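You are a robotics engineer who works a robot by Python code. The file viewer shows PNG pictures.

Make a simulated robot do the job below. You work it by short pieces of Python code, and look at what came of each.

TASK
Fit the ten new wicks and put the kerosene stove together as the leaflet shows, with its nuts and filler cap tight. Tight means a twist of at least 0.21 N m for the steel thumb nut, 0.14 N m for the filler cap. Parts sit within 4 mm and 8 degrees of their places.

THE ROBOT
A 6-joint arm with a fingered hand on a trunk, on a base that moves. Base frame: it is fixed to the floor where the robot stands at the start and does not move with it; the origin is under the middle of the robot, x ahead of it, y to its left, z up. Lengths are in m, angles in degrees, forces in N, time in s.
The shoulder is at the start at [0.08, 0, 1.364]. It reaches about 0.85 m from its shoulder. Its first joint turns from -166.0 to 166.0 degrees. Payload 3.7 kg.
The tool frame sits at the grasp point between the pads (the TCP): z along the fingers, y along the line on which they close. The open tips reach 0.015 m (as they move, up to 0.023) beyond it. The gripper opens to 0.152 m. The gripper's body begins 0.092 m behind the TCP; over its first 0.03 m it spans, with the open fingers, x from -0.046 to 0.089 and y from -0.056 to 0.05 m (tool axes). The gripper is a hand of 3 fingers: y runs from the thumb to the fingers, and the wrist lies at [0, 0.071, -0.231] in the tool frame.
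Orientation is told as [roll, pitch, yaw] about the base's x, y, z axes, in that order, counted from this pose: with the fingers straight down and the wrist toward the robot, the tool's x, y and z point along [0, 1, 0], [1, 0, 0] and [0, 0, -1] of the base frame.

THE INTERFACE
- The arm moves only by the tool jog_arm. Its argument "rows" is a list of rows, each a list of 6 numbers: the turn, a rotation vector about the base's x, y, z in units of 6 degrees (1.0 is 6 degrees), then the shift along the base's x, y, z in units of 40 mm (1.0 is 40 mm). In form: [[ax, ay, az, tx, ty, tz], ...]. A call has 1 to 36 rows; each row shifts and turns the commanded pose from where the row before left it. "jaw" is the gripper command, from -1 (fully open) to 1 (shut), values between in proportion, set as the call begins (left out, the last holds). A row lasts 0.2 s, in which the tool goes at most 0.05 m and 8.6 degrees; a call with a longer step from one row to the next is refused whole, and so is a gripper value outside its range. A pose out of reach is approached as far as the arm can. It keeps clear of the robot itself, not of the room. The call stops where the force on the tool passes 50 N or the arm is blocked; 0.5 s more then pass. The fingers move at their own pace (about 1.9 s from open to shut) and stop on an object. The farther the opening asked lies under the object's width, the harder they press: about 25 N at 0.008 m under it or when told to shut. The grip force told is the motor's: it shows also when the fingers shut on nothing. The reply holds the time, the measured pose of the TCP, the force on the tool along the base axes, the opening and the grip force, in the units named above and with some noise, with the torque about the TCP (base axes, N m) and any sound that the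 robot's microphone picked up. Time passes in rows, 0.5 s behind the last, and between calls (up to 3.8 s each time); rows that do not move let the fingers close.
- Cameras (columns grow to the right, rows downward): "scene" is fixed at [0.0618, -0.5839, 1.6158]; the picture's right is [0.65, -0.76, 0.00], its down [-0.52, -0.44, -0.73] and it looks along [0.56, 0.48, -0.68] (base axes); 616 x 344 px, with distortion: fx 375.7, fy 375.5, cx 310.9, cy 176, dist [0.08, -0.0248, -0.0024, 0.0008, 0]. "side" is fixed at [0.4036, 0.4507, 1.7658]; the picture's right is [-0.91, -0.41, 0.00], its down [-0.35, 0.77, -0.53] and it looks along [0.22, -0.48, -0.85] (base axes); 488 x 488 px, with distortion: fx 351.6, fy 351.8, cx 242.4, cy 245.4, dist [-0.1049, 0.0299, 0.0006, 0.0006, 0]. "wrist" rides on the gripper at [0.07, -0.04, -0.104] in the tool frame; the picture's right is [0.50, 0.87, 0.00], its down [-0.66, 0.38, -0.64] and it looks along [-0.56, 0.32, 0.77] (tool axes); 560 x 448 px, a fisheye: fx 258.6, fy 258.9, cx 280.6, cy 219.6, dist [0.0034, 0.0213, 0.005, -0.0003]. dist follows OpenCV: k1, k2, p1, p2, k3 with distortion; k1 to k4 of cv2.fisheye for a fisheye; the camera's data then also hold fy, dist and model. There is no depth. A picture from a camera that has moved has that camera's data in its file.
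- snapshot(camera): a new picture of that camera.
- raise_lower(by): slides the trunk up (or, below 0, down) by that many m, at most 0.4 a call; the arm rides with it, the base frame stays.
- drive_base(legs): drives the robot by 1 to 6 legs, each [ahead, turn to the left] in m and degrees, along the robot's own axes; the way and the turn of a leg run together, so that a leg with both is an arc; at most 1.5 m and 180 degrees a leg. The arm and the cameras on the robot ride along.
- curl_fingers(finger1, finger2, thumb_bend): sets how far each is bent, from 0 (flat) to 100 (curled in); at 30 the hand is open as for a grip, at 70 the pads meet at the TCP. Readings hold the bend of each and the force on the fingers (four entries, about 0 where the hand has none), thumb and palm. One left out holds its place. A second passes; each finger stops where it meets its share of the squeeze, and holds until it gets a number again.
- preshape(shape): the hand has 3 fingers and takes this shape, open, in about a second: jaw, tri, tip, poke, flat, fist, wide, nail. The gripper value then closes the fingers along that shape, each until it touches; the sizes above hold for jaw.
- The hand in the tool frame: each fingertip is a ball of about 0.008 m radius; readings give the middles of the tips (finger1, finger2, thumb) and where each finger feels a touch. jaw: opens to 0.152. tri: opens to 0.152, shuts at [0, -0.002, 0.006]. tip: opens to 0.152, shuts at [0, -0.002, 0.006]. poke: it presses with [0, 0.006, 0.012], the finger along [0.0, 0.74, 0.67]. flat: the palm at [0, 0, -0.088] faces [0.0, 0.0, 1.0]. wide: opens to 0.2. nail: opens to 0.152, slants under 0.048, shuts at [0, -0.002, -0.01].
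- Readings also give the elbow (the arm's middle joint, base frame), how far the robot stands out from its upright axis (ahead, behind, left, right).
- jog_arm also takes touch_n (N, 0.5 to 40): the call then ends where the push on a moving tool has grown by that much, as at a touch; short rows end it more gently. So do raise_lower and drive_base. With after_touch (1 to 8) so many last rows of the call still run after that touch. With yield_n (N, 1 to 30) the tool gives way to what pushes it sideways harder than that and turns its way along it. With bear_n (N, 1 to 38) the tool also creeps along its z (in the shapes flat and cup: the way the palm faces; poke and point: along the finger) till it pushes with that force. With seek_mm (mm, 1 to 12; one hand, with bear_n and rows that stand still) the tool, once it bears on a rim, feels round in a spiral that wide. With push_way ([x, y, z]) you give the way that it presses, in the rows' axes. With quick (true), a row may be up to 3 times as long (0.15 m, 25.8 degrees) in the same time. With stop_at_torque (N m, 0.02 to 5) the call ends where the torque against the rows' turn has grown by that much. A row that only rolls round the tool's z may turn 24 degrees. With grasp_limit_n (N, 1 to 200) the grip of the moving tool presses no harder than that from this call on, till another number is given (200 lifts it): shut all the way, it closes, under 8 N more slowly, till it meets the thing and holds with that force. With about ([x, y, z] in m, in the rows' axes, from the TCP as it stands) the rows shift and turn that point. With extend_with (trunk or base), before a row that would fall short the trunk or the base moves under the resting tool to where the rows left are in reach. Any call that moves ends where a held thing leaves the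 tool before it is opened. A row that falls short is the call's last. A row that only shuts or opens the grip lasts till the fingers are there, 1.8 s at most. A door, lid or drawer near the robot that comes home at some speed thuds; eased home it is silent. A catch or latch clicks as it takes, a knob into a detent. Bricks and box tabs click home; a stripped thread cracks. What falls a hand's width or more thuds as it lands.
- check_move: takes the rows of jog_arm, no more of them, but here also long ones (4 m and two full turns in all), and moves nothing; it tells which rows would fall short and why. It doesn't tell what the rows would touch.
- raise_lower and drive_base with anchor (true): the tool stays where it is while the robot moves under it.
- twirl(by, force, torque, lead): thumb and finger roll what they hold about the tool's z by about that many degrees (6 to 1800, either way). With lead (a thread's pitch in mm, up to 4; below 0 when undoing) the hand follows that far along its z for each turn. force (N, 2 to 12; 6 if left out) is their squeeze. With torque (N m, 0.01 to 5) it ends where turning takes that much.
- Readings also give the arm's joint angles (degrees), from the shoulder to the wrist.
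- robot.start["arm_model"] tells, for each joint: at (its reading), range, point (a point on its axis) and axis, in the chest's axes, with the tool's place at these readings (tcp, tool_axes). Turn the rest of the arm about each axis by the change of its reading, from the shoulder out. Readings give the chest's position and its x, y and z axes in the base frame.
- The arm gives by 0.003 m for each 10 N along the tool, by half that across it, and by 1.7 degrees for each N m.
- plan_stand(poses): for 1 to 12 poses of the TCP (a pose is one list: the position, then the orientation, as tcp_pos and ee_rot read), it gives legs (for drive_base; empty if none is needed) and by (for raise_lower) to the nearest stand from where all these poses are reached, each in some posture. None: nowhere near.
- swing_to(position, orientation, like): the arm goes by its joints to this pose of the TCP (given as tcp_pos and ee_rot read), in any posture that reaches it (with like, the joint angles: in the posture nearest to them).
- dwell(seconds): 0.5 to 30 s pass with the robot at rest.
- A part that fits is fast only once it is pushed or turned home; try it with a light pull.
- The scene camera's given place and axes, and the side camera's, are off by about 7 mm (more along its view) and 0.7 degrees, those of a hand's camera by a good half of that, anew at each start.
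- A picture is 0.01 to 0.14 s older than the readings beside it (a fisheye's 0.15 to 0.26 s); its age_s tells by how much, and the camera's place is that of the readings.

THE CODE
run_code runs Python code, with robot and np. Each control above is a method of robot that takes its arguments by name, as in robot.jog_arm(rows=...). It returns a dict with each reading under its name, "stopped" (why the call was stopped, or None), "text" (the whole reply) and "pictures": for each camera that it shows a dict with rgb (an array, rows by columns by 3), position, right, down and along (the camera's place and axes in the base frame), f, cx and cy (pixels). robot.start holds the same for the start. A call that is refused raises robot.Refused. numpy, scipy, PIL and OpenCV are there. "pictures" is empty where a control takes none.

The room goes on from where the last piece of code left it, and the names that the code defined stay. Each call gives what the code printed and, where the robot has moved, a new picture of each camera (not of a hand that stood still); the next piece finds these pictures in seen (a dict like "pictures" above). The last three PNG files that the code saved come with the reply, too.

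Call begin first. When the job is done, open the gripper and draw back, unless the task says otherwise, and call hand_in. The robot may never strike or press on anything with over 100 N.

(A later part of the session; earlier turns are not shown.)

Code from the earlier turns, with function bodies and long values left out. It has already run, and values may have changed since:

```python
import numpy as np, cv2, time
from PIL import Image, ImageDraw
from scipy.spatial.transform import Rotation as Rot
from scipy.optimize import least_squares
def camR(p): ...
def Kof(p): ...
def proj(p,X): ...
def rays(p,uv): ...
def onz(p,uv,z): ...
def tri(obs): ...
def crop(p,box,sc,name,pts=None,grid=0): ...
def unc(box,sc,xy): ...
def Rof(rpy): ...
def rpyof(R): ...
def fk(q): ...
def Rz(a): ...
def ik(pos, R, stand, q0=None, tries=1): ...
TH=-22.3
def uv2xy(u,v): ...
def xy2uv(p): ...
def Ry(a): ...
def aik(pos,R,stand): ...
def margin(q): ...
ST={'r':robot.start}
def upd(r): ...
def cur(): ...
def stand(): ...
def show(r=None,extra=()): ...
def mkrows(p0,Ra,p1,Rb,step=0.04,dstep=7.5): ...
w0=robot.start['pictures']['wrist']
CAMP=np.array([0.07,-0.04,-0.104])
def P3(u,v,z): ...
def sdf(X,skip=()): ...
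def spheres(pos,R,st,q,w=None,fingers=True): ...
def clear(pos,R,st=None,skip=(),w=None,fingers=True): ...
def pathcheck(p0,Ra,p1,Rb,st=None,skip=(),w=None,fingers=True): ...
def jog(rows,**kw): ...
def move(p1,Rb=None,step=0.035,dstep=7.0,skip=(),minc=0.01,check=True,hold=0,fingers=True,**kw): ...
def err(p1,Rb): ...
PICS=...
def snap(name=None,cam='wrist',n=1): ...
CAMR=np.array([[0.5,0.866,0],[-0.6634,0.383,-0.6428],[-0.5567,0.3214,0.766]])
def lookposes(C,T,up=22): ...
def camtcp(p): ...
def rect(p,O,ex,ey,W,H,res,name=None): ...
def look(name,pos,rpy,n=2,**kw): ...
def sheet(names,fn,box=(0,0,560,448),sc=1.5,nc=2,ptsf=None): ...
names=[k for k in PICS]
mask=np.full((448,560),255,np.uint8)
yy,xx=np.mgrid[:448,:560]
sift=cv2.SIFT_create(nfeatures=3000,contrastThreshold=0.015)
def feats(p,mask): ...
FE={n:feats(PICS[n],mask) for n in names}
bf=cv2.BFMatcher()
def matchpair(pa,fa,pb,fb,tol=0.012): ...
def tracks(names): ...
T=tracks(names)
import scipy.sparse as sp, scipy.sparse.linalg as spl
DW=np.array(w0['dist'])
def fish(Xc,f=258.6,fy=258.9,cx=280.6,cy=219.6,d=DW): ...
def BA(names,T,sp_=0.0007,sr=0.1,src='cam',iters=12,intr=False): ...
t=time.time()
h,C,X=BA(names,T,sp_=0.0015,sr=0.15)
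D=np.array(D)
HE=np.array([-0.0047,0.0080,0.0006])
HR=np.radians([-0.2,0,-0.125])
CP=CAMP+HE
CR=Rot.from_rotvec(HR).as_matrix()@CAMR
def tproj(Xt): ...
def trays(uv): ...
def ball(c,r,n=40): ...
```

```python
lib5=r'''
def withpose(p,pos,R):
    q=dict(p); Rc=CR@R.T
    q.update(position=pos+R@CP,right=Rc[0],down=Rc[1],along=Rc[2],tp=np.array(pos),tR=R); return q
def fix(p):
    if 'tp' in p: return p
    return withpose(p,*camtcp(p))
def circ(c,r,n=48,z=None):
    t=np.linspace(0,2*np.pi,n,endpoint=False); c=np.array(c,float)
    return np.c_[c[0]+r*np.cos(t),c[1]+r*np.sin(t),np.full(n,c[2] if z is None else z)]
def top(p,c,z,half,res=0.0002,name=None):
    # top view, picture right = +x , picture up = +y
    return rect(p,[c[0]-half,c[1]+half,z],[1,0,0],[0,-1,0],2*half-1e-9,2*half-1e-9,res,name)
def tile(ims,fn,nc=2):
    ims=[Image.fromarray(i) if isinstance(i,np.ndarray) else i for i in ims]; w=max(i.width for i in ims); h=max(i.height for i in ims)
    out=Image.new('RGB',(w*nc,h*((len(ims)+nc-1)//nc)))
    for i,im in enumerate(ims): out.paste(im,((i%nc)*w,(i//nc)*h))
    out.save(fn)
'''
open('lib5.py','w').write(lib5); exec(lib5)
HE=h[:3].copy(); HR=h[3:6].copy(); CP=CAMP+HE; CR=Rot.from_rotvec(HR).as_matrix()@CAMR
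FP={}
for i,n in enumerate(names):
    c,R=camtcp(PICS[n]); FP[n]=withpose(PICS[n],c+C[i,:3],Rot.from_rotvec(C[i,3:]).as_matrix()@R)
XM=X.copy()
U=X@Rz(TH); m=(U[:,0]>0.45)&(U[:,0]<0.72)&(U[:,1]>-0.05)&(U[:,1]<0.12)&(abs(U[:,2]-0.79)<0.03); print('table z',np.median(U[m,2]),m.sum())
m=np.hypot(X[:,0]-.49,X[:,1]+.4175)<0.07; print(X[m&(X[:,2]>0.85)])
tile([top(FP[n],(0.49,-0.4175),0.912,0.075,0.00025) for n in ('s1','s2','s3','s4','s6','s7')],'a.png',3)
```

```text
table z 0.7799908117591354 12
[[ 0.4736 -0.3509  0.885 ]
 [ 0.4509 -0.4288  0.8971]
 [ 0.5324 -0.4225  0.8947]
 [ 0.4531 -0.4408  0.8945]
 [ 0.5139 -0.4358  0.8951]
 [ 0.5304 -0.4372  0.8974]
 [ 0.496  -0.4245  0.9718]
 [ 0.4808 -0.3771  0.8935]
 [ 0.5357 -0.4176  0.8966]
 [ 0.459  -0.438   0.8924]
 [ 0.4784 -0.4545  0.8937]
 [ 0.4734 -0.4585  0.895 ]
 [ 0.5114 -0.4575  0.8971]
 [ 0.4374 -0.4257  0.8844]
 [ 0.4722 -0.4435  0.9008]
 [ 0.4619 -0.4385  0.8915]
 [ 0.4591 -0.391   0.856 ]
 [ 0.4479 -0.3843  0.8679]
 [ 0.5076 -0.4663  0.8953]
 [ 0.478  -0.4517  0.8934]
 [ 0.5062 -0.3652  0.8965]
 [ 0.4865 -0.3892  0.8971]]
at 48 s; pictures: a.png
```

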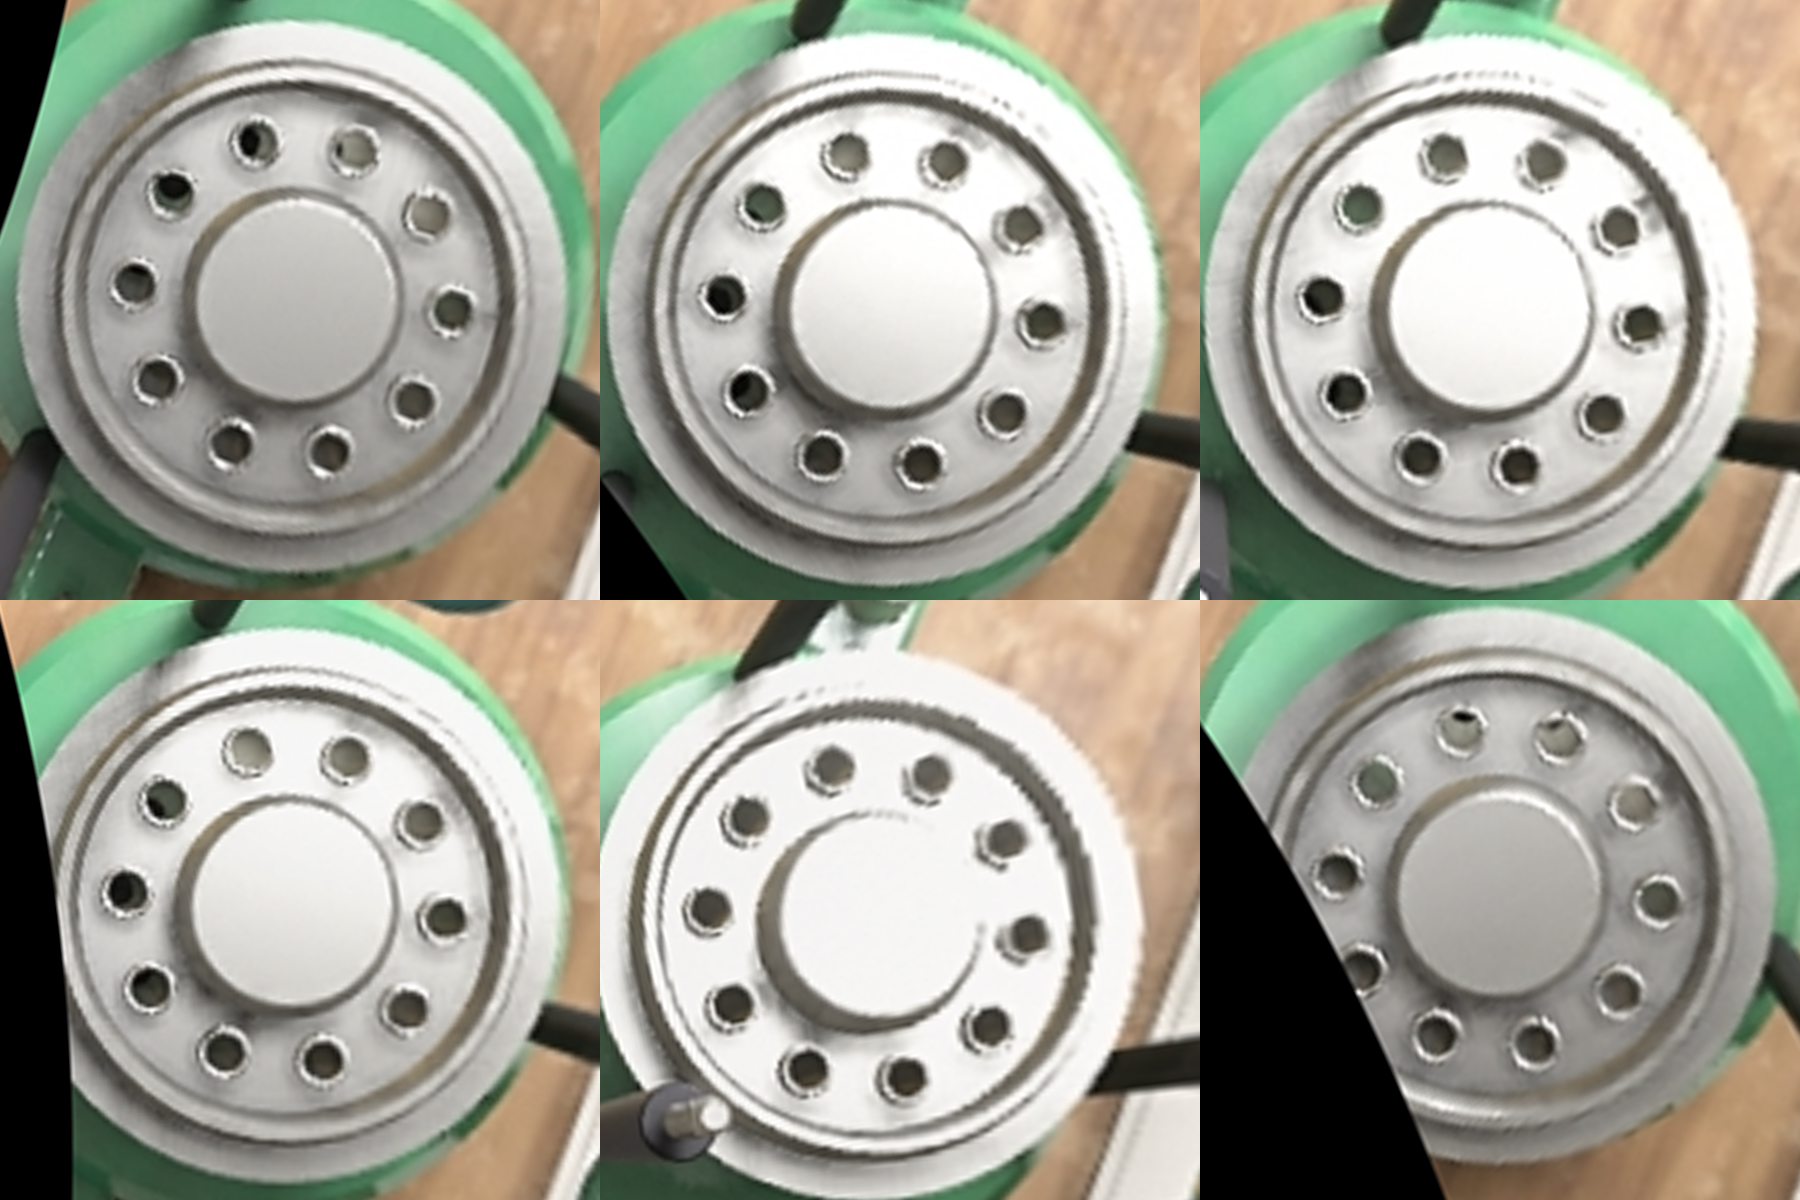

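```python
lib6=r'''
from scipy.ndimage import map_coordinates, gaussian_filter1d
def gray(p):
    if 'g' not in p: p['g']=p['rgb'].astype(np.float32).mean(2)
    return p['g']
def samp(p,X,img=None):
    uv=proj(p,X.reshape(-1,3)); g=gray(p) if img is None else img
    return map_coordinates(g,[uv[:,1],uv[:,0]],order=1,mode='constant',cval=np.nan).reshape(X.shape[:-1])
def edges(p,c,r,dr=0.002,sign=1,n=32,img=None,angs=None,thr=3):
    # radial edge points of a level circle; sign +1: brighter outside, 0: any
    t=np.linspace(0,2*np.pi,n,endpoint=False) if angs is None else np.radians(angs); rs=np.linspace(r-dr,r+dr,41)
    X=np.stack([c[0]+np.outer(np.cos(t),rs),c[1]+np.outer(np.sin(t),rs),np.full((len(t),41),c[2])],-1)
    I=samp(p,X,img); G=gaussian_filter1d(I,0.00035/(rs[1]-rs[0]),axis=1,order=1,mode='nearest')/(rs[1]-rs[0])*0.001
    G=np.abs(G) if sign==0 else G*sign; out=[]
    for i in range(len(t)):
        if np.isnan(G[i]).any(): continue
        k=int(np.argmax(G[i]))
        if k in(0,40) or G[i,k]<thr: continue
        a,b,cc=G[i,k-1:k+2]; d=0.5*(a-cc)/(a-2*b+cc-1e-9); rr=rs[k]+d*(rs[1]-rs[0])
        out.append([c[0]+rr*np.cos(t[i]),c[1]+rr*np.sin(t[i]),c[2]])
    return np.array(out).reshape(-1,3)
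def holes(s): 
    a=np.radians(s[4]+36*np.arange(10)); return np.c_[s[0]+s[3]*np.cos(a),s[1]+s[3]*np.sin(a),np.full(10,s[2])]
def fitholes(ps,s,free=(0,1,2,3,4,5),which=range(10),iters=3,dr=0.002,verbose=True):
    s=np.array(s,float); free=list(free)
    for it in range(iters):
        E=[]
        for p in ps:
            for k in which:
                e=edges(p,holes(s)[k],s[5],dr if it==0 else min(dr,0.0015),thr=8)
                if len(e): v=e-p['position']; E.append(np.c_[np.tile(p['position'],(len(e),1)),v,np.full(len(e),k)])
        E=np.vstack(E)
        def res(x):
            t=s.copy(); t[free]=x; P=E[:,:3]+E[:,3:6]*((t[2]-E[:,2])/E[:,5])[:,None]
            return (np.linalg.norm((P-holes(t)[E[:,6].astype(int)])[:,:2],axis=1)-t[5])*1000
        o=least_squares(res,s[free],loss='cauchy',f_scale=0.3,x_scale=np.array([1e-3]*4+[1,1e-3])[free]); s[free]=o.x
    if verbose: print('holes',s.round(5),'n',len(E),'med',np.median(abs(o.fun)).round(3))
    return s
def fitcirc(ps,c,r,dr=0.002,sign=0,free=(0,1,2,3),imgf=None,n=72,iters=3,angs=None,verbose=True,thr=3):
    s=np.r_[c,r].astype(float); free=list(free)
    for it in range(iters):
        E=[]
        for p in ps:
            e=edges(p,s[:3],s[3],dr if it==0 else min(dr,0.002),sign,n,None if imgf is None else imgf(p),angs,thr)
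            if len(e): E.append(np.c_[np.tile(p['position'],(len(e),1)),e-p['position']])
        E=np.vstack(E)
        def res(x):
            t=s.copy(); t[free]=x; P=E[:,:3]+E[:,3:6]*((t[2]-E[:,2])/E[:,5])[:,None]
            return (np.linalg.norm(P[:,:2]-t[:2],axis=1)-t[3])*1000
        o=least_squares(res,s[free],loss='cauchy',f_scale=0.3,x_scale=1e-3); s[free]=o.x
    if verbose: print('circ',s.round(5),'n',len(E),'med',np.median(abs(o.fun)).round(3))
    return s
'''
open('lib6.py','w').write(lib6); exec(lib6)
sv=[FP['s%d'%i] for i in range(8)]
tile([top(FP[n],(0.492,-0.416),0.897,0.075,0.00025) for n in ('s1','s2','s3','s4','s6','s7')],'a.png',3)
SH=fitholes(sv,[0.4925,-0.4165,0.897,0.042,-5,0.0045],dr=0.0035,iters=5)
for p in sv: fitholes([p],SH,free=(0,1,4))
```

```text
holes [ 0.49   -0.4191  0.8959  0.0425 -4.8518  0.0051] n 2547 med 0.195
holes [ 0.4899 -0.4191  0.8959  0.0425 -4.8427  0.0051] n 320 med 0.176
holes [ 0.4902 -0.4192  0.8959  0.0425 -4.8799  0.0051] n 320 med 0.167
holes [ 0.4898 -0.4191  0.8959  0.0425 -4.8293  0.0051] n 320 med 0.165
holes [ 0.4899 -0.4191  0.8959  0.0425 -4.8384  0.0051] n 320 med 0.182
holes [ 0.4901 -0.419   0.8959  0.0425 -4.832   0.0051] n 320 med 0.153
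holes [ 0.4901 -0.4192  0.8959  0.0425 -4.9176  0.0051] n 320 med 0.258
holes [ 0.4899 -0.4189  0.8959  0.0425 -4.8366  0.0051] n 320 med 0.157
holes [ 0.4898 -0.4189  0.8959  0.0425 -4.8161  0.0051] n 306 med 0.159
at 48 s; pictures: a.png
```

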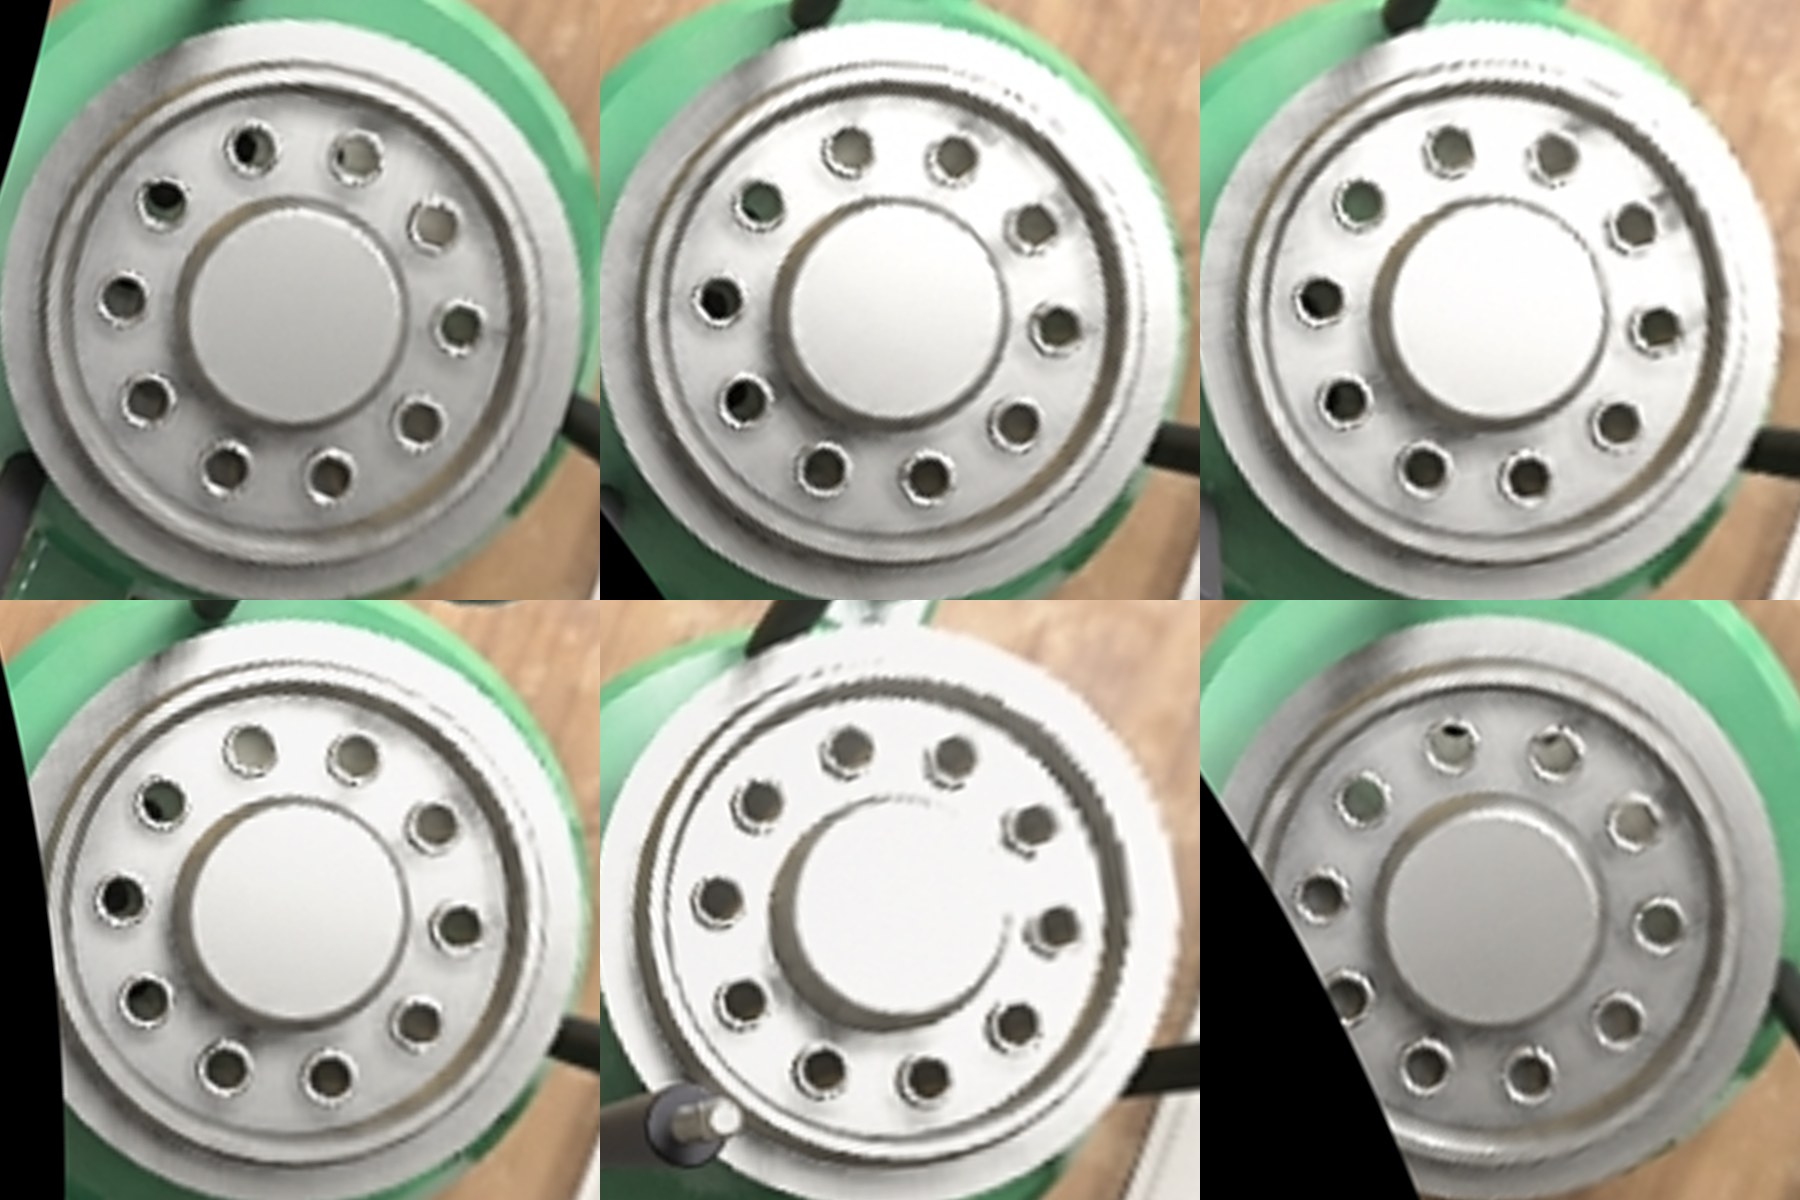

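```python
SC=SH[:2].copy()
def around(p,X,half=20,sc=7,pts=None):
    u,v=np.round(proj(p,X)[0]).astype(int); box=(u-half,v-half,u+half,v+half)
    im=crop(p,box,sc,None,None if pts is None else proj(p,pts)); ImageDraw.Draw(im).text((3,3),str(box[:2]),fill=(255,0,255)); return im
def pol(r,a,z): return np.array([SC[0]+r*np.cos(np.radians(a)),SC[1]+r*np.sin(np.radians(a)),z])
ims=[]
for a in (97.3,-22.7,-142.7):
    for n in ('s0','s1','s3','s5','s6','s7'):
        X=pol(0.094,a,0.99); ims.append(around(FP[n],X,20,7,[pol(0.094,a,z) for z in (0.97,0.98,0.99,1.0)]))
for X in (np.array([0.5192,-0.2917,0.845]),pol(0.13,-113,0.83)):
    for n in ('s0','s1','s2','s3','s5','s7'): ims.append(around(FP[n],X,20,7,[X]))
tile(ims,'a.png',6)
```

```text
at 48 s; pictures: a.png
```

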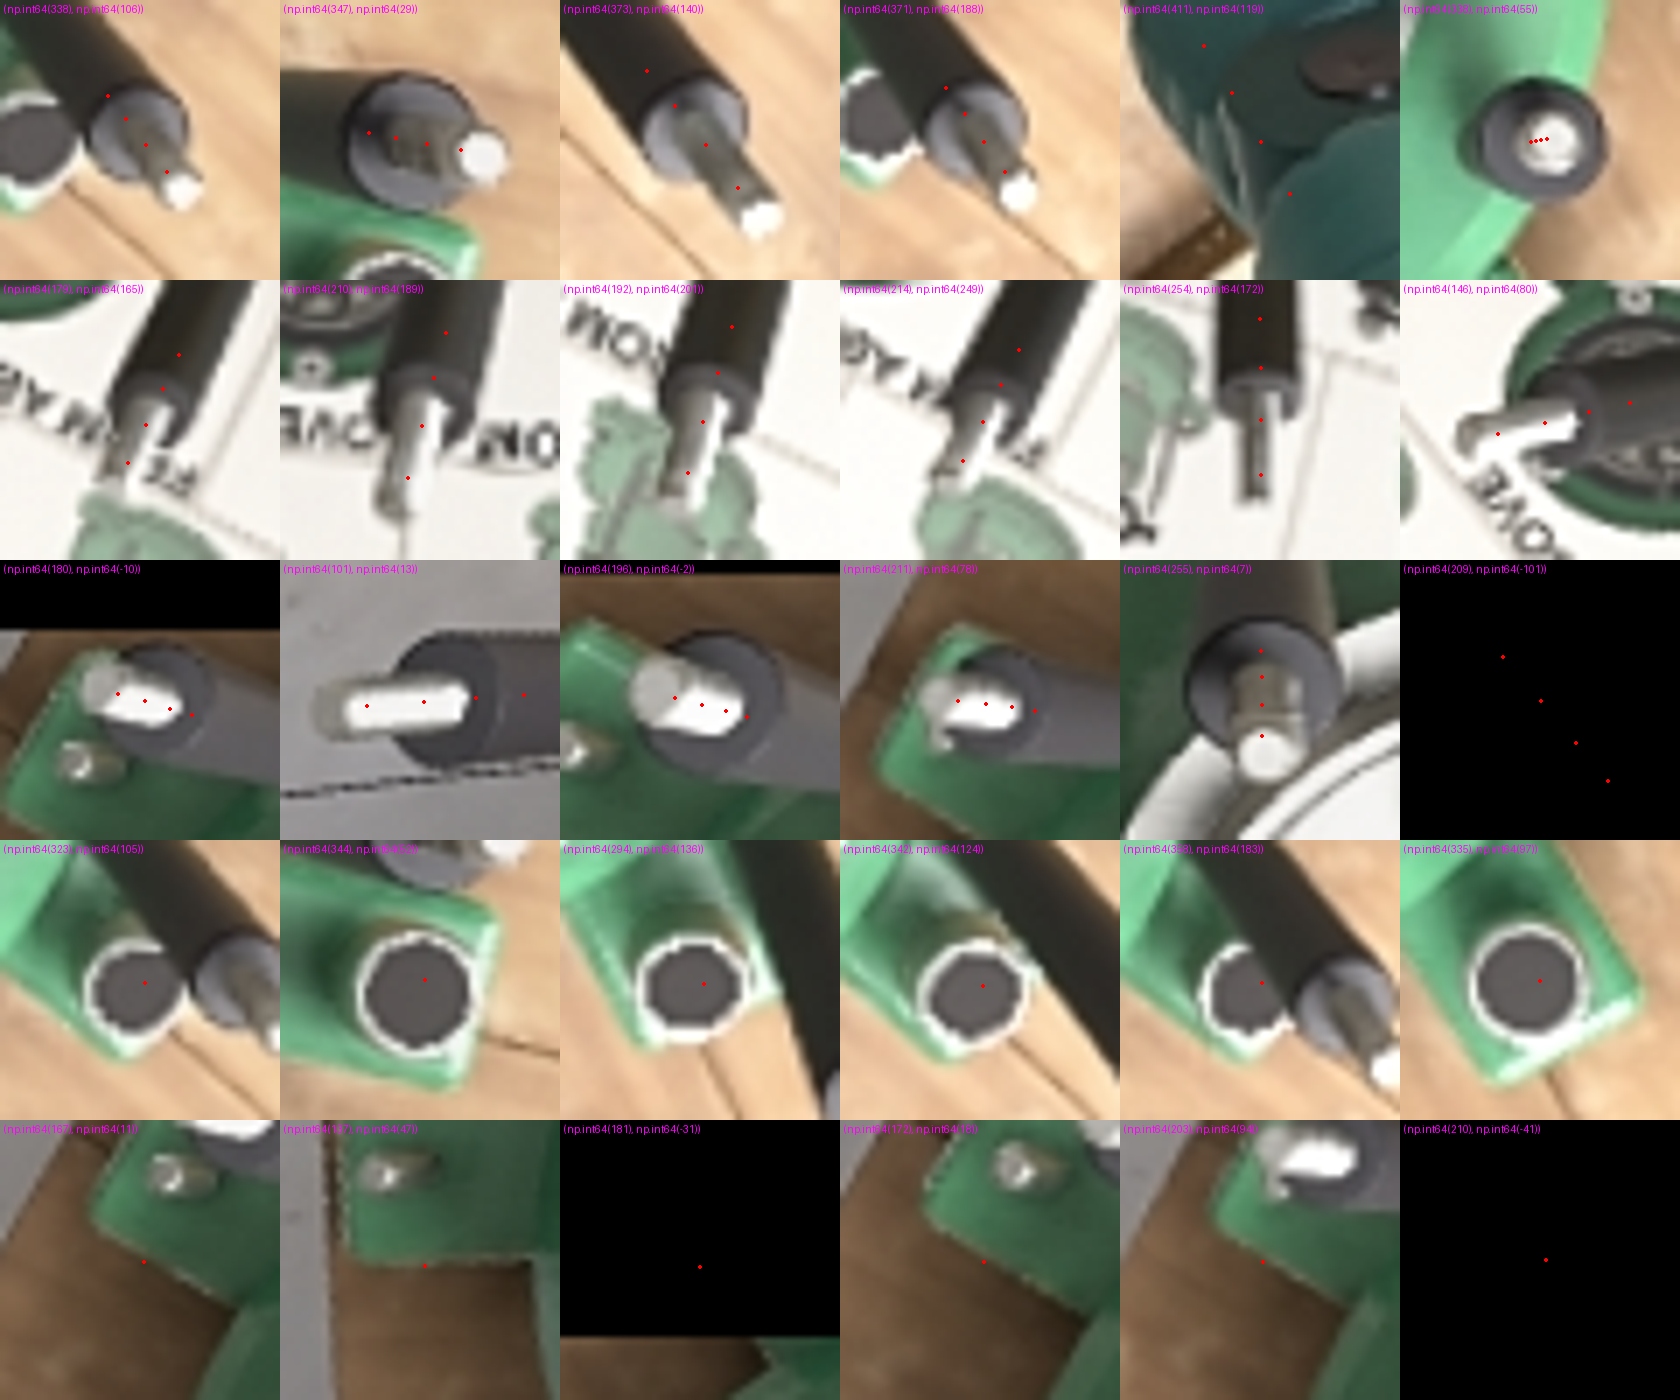

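```python
def pick(p,X,xy,half=20,sc=7):
    u,v=np.round(proj(p,X)[0]).astype(int); w=2*half*sc
    return p,unc((u-half,v-half),sc,np.array(xy)%w)
def tp(a,X,d): 
    Y,e=tri([pick(FP[n],X,xy) for n,xy in d.items()]); print(a,Y,e,'r',np.hypot(*(Y[:2]-SC)).round(4),'ang',np.degrees(np.arctan2(*(Y[:2]-SC)[::-1])).round(2)); return Y
A=tp('A tip',pol(0.094,97.3,0.99),dict(s0=(181,190),s1=(483,156),s3=(759,218),s5=(1017,193),s7=(1556,143)))
tp('A sh',pol(0.094,97.3,0.99),dict(s0=(138,134),s1=(412,143),s3=(695,131),s5=(976,131),s7=(1543,139)))
B=tp('B tip',pol(0.094,-22.7,0.99),dict(s1=(397,506),s3=(678,499),s5=(948,485),s6=(1255,498),s7=(1472,438)))
Cc=tp('C tip',pol(0.094,-142.7,0.99),dict(s0=(102,690),s1=(336,710),s3=(657,694),s5=(939,700),s6=(1269,754)))
tp('neck',np.array([0.5192,-0.2917,0.845]),dict(s0=(134,991),s1=(416,992),s2=(692,987),s3=(973,993),s7=(1528,984)))
tp('spindle',pol(0.13,-113,0.83),dict(s0=(166,1174),s1=(379,1173),s3=(1015,1168)))
NK=fitcirc([FP[n] for n in('s1','s2','s3','s7')],[0.521,-0.2925,0.845],0.009,sign=1)
fitcirc(sv,[SC[0],SC[1],0.893],0.0745,dr=0.003,sign=-1)
print('tray')
g=lambda p:p['rgb'][...,1].astype(np.float32)-p['rgb'][...,0]
GR=fitcirc([FP[n] for n in('t0','m1','m2','m3','m4')],[0.637,0.017,0.865],0.067,dr=0.008,sign=-1,imgf=g,iters=5)
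tile([top(FP[n],(0.787,0.128),0.855,0.06,0.0003) for n in ('m2','m3','m4','m5')]+[top(FP[n],(0.932,0.222),0.855,0.06,0.0003) for n in ('t0','m3','m1','m5')]+[top(FP[n],(0.637,0.017),GR[2],0.08,0.0004) for n in ('m1','m2','m3','m4')],'a.png',4)
```

```text
A tip [ 0.4782 -0.3256  1.0058] [0.22, 0.32, 0.3, 0.38, 0.67] r 0.0942 ang 97.17
A sh [ 0.4779 -0.326   0.9866] [0.11, 0.48, 0.09, 0.09, 0.6] r 0.0939 ang 97.4
B tip [ 0.577  -0.456   1.0045] [0.13, 0.41, 0.65, 0.47, 0.3] r 0.0946 ang -23.0
C tip [ 0.4153 -0.4758  1.0058] [0.02, 0.38, 0.38, 0.42, 0.79] r 0.0938 ang -142.76
neck [ 0.5208 -0.2939  0.8471] [0.27, 0.28, 0.09, 0.15, 0.37] r 0.1289 ang 76.18
spindle [ 0.4216 -0.5294  0.8523] [0.22, 0.27, 0.04] r 0.1298 ang -121.81
circ [ 0.521  -0.2934  0.8469  0.0092] n 288 med 0.288
circ [ 0.4898 -0.4193  0.8935  0.0741] n 533 med 0.184
tray
circ [0.6389 0.0206 0.8726 0.0678] n 301 med 0.324
at 48 s; pictures: a.png
```

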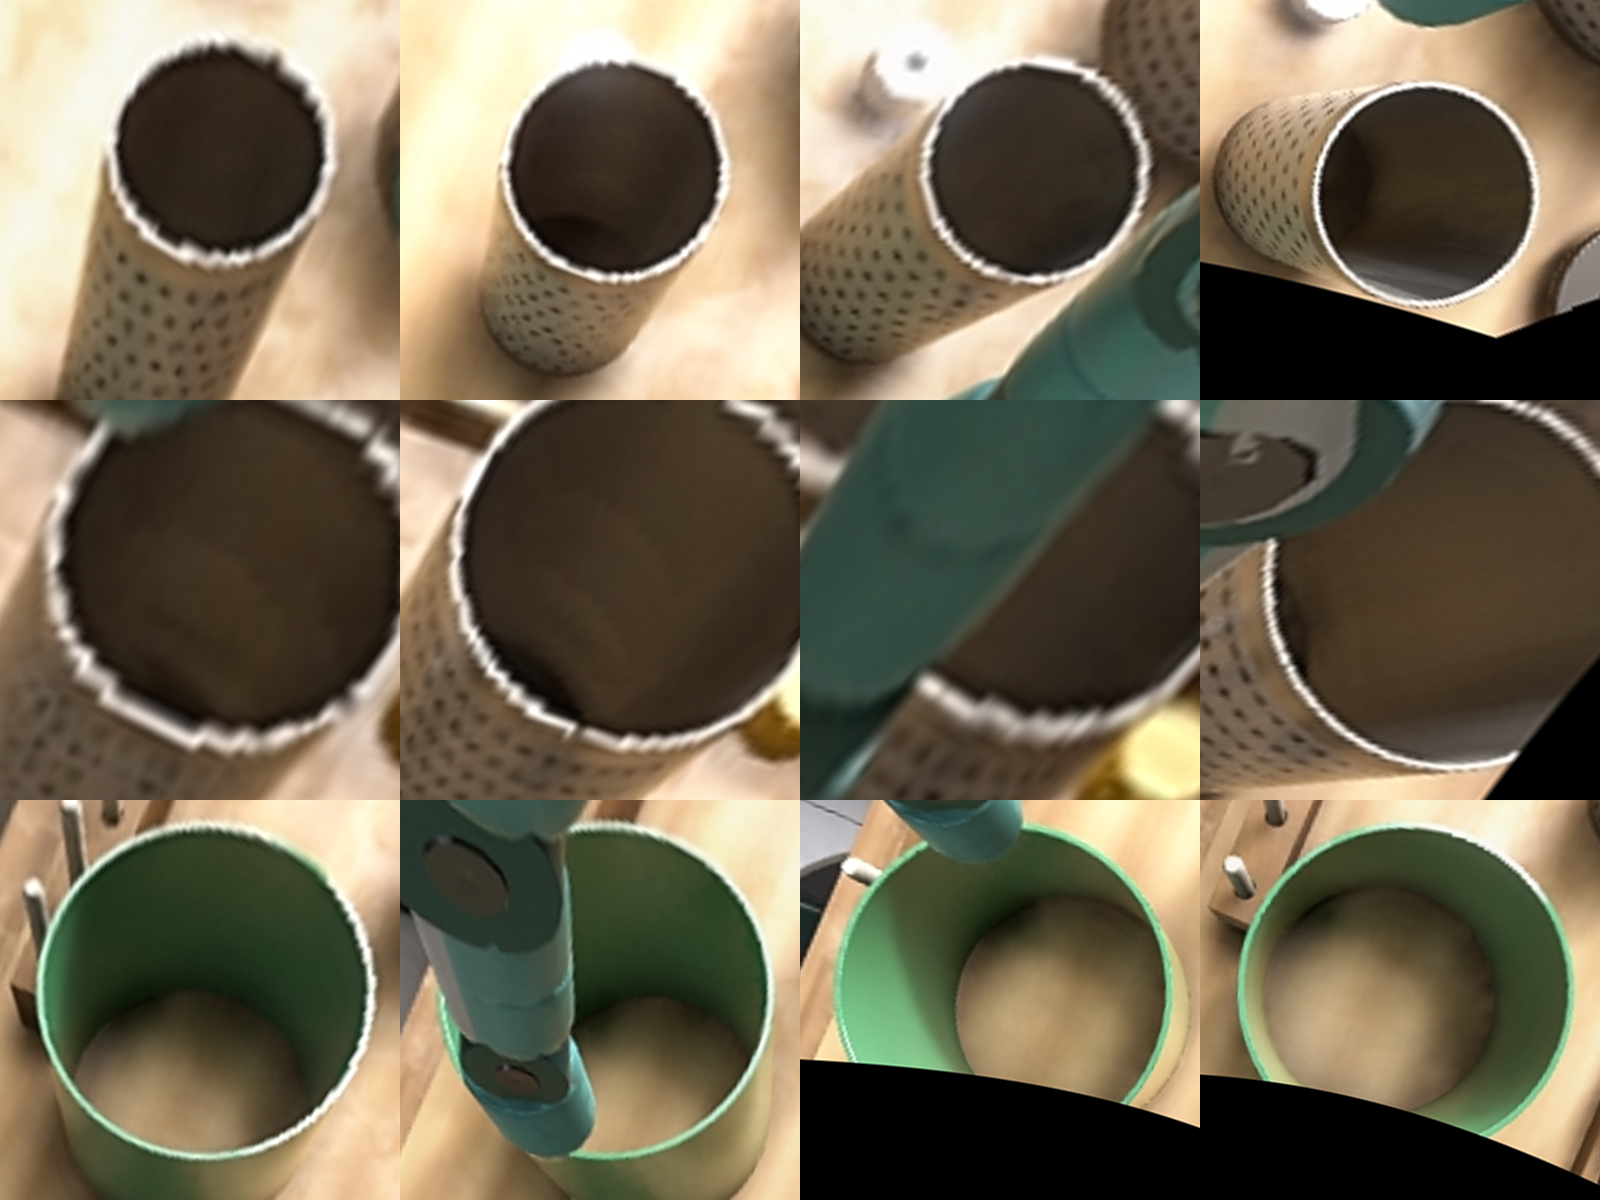

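```python
POST={'A':np.array([0.4780,-0.3258]),'B':np.array([0.5768,-0.4557]),'C':np.array([0.4152,-0.4759])}
INN=fitcirc([FP[n] for n in('m2','m3','m4','m5')],[0.790,0.130,0.867],0.029,dr=0.006,sign=1,iters=5)
W0=np.array([0.5671,0.0696,0.852]); W9=np.array([0.7102,0.4017,0.852])
WK=np.array([W0+(W9-W0)*i/9 for i in range(10)])
ims=[];lay=[]
for i,ns in ((0,('m4','m3','t0','m1')),(1,('m4','m5','t0','m1')),(3,('m4','m5','t0','m6')),(6,('m4','m5','m3','m6')),(9,('m4','m5','m3','m6'))):
    for n in ns: ims.append(around(FP[n],WK[i]-[0,0,0.015],24,7,[WK[i],WK[i]-[0,0,0.04]]))
tile(ims,'a.png',4)
```

```text
circ [0.7887 0.1313 0.8643 0.0302] n 288 med 0.323
at 48 s; pictures: a.png
```

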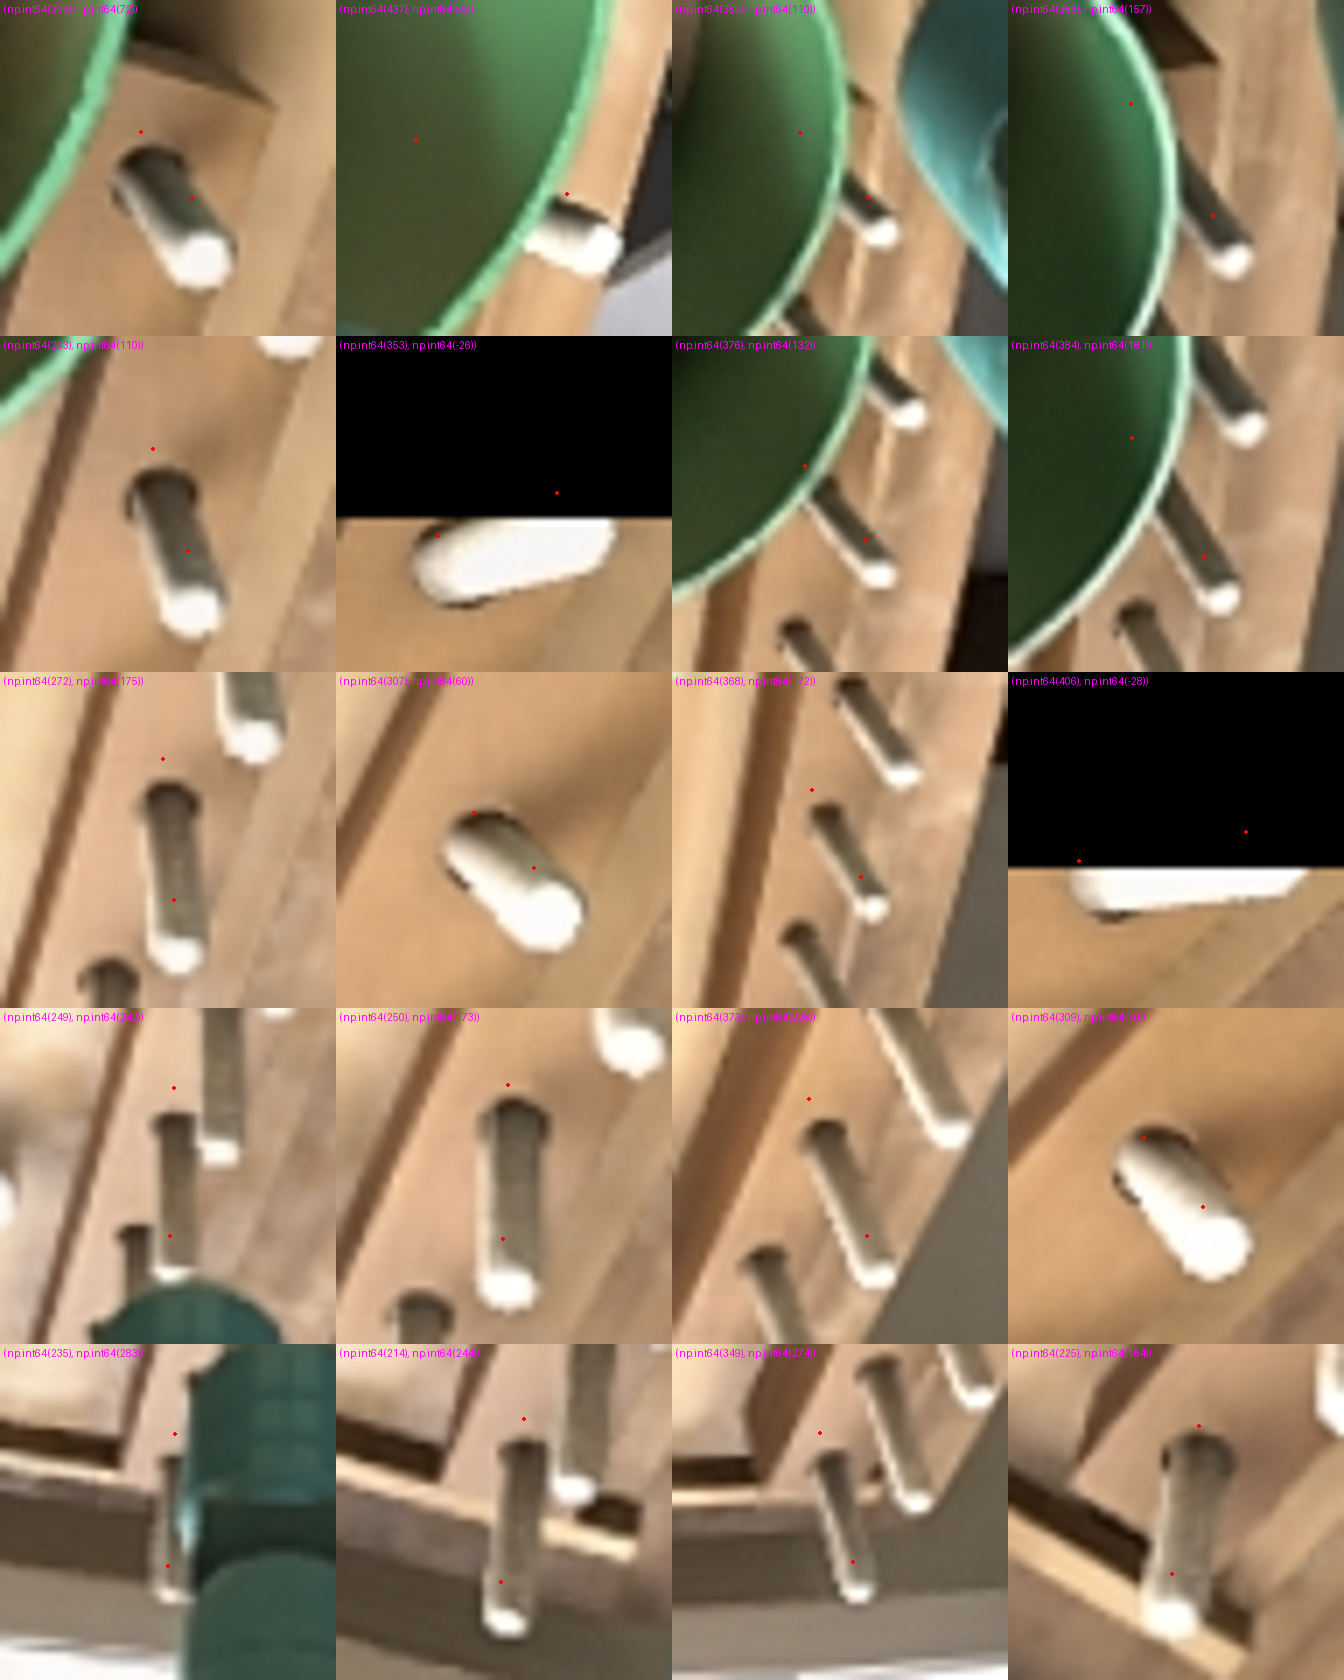

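```python
def tw(i,d):
    Y,e=tri([pick(FP[n],WK[i]-[0,0,0.015],xy,24,7) for n,xy in d.items()]); print(i,Y,e,xy2uv(Y)); return Y
tops={0:tw(0,dict(m4=(202,262),m3=(595,250),t0=(882,233),m1=(1232,260))),
1:tw(1,dict(m4=(192,611),t0=(878,574),m1=(1220,598))),
3:tw(3,dict(m4=(177,955),m5=(548,917),t0=(873,908))),
6:tw(6,dict(m5=(507,1289),m3=(877,1276),m6=(1216,1246))),
9:tw(9,dict(m5=(507,1622),m3=(857,1592),m6=(1170,1618)))}
tw(3,dict(m4=(171,806),m5=(484,851),t0=(826,818))); tw(6,dict(m4=(177,1128),m5=(515,1124),m3=(825,1137),m6=(1156,1165))); tw(9,dict(m5=(524,1455),m3=(831,1465),m6=(1198,1462)))
I=np.array(list(tops)); Y=np.array(list(tops.values())); co=np.polyfit(I,Y,1); WK=np.outer(np.arange(10),co[0])+co[1]; print(WK, np.linalg.norm(co[0]), (Y-WK[I])*1000)
tile([top(FP['m6'],WK[6],WK[6][2],0.012,0.00005),top(FP['m5'],WK[3],WK[3][2],0.012,0.00005),top(FP['m4'],WK[0],WK[0][2],0.012,0.00005)],'a.png',3)
for i in (0,4,9):
  print(i,[(y,round(clear(WK[i]-[0,0,0.012],Rof([0,0,y]),skip=('rack',),w=0.03)[0])) for y in range(100,220,15)])
for k in (0,3,5,8):
  print(k,[(y,round(clear(holes(SH)[k]+[0,0,z],Rof([0,0,y]),w=0.03)[0])) for y in range(30,120,15) for z in (0.02,0.2)])
```

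```text
0 [0.5675 0.0759 0.8581] [0.38, 0.44, 0.2, 0.29] [0.4963 0.2855]
1 [0.5838 0.1122 0.8582] [0.24, 0.05, 0.12] [0.4975 0.3254]
3 [0.6152 0.1838 0.8609] [0.14, 0.53, 0.17] [0.4994 0.4035]
6 [0.6624 0.2933 0.8606] [0.57, 0.62, 0.54] [0.5015 0.5227]
9 [0.7097 0.4045 0.8588] [0.73, 0.74, 0.59] [0.5032 0.6435]
3 [0.6145 0.1839 0.821 ] [0.21, 0.29, 0.08] [0.4988 0.4033]
6 [0.6619 0.2924 0.8221] [0.1, 0.77, 0.27, 0.31] [0.5015 0.5217]
9 [0.7093 0.4016 0.8221] [0.39, 0.17, 0.19] [0.5039 0.6407]
[[0.5678 0.0753 0.8589]
 [0.5836 0.1118 0.859 ]
 [0.5993 0.1483 0.8591]
 [0.6151 0.1848 0.8592]
 [0.6309 0.2212 0.8594]
 [0.6466 0.2577 0.8595]
 [0.6624 0.2942 0.8596]
 [0.6782 0.3307 0.8597]
 [0.694  0.3671 0.8598]
 [0.7097 0.4036 0.8599]] 0.03974063717073261 [[-0.2346  0.5424 -0.7504]
 [ 0.2364  0.4326 -0.7782]
 [ 0.0635 -0.9436  1.6794]
 [-0.0537 -0.8935  0.9677]
 [-0.0116  0.8622 -1.1185]]
0 [(100, 20), (115, 29), (130, 38), (145, 48), (160, 30), (175, 9), (190, -1), (205, 21)]
4 [(100, 24), (115, 29), (130, 36), (145, 44), (160, 52), (175, 35), (190, 14), (205, -6)]
9 [(100, -99), (115, -99), (130, -99), (145, -99), (160, -99), (175, -99), (190, -99), (205, -99)]
0 [(30, -99), (30, 5), (45, -99), (45, 11), (60, 19), (60, 17), (75, 38), (75, 22), (90, 40), (90, 24), (105, 19), (105, 10)]
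3 [(30, 21), (30, -5), (45, 28), (45, 2), (60, 35), (60, 8), (75, 42), (75, 13), (90, 32), (90, 17), (105, 14), (105, 6)]
5 [(30, 27), (30, 0), (45, 33), (45, 6), (60, 40), (60, 12), (75, 44), (75, 17), (90, 26), (90, 14), (105, 7), (105, 2)]
8 [(30, -99), (30, 11), (45, -99), (45, 16), (60, -99), (60, 21), (75, 28), (75, 26), (90, 36), (90, 20), (105, 14), (105, 5)]
at 48 s; pictures: a.png
```

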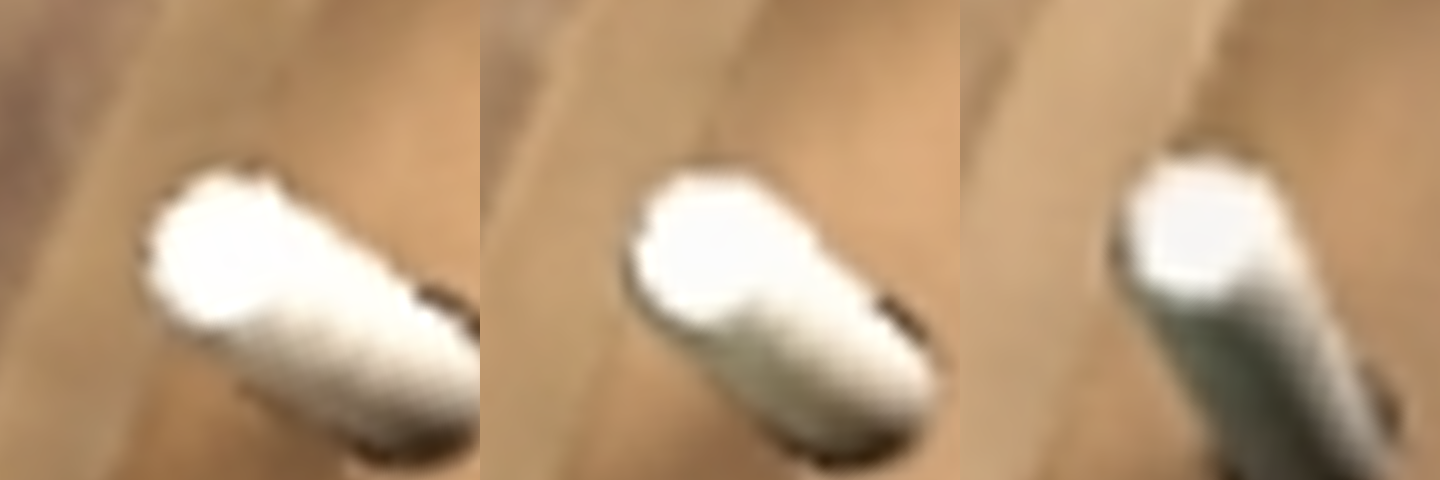

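```python
move([0.62,0.15,1.0],[0,0,140])
def jawfor(w): return float(np.clip(1-2*w/0.152,-1,1))
def setw(w,**kw):
    r=jog([[0]*6],jaw=jawfor(w),**kw); return r
def toolpic(p):
    q=dict(p); q.update(position=CP,right=CR[0],down=CR[1],along=CR[2]); return q
def fingerview(p,a=30):
    e=np.array([np.cos(np.radians(a)),np.sin(np.radians(a)),0])
    im=Image.fromarray(rect(toolpic(p),-0.01*e+[0,0,-0.09],e,[0,0,1],0.11,0.12,0.00025)); d=ImageDraw.Draw(im)
    for k in range(12): d.line([(40*k,0),(40*k,480)],fill=(255,0,0) if k==1 else (90,90,255),width=1)
    for k in range(13): d.line([(0,40*k),(440,40*k)],fill=(255,0,0) if k==9 else (90,90,255),width=1)
    return im
ims=[];ims2=[]
for sh in ('jaw','tip','nail'):
    r=upd(robot.preshape(shape=sh))
    for w in (0.02,0.0):
        r=setw(w,grasp_limit_n=6); r=upd(robot.dwell(seconds=0.5)); print(sh,w,r['gripper_width'],r['bend'],r['fingertips'],r['grasp_force'])
        p=snap(); ims.append(fingerview(p)); ims2.append(crop(p,(130,100,430,400),1.8,None))
tile(ims,'a.png',3); tile(ims2,'b.png',3)
```

```text
jaw 0.02 0.0205 [65.0, 65.0, 65.0] [[0.0166, 0.0091, 0.0064], [-0.016, 0.0089, 0.0061], [-0.0003, -0.0178, 0.0065]] 0.0
jaw 0.0 0.0 [70.0, 70.0, 70.0] [[0.0061, 0.004, 0.007], [-0.0077, 0.0045, 0.0074], [0.0007, -0.0066, 0.0073]] 5.4
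tip 0.02 0.0211 [65.0, 65.0, 64.0] [[0.0151, 0.0084, 0.0062], [-0.0153, 0.0093, 0.0061], [0.0, -0.0188, 0.0062]] 0.1
tip 0.0 0.0001 [70.0, 70.0, 70.0] [[0.007, 0.0038, 0.006], [-0.0074, 0.0038, 0.0075], [-0.0003, -0.0058, 0.0075]] 6.2
nail 0.02 0.0197 [71.0, 71.0, 57.0] [[0.0161, 0.0091, -0.0098], [-0.0157, 0.0089, -0.0099], [-0.0003, -0.0179, -0.0095]] 0.1
nail 0.0 0.0001 [75.0, 75.0, 88.0] [[0.0072, 0.0037, -0.0088], [-0.0056, 0.0043, -0.0094], [0.0002, -0.0067, -0.0088]] 6.4
at 69 s; pictures: scene, wrist, side, a.png, b.png
```

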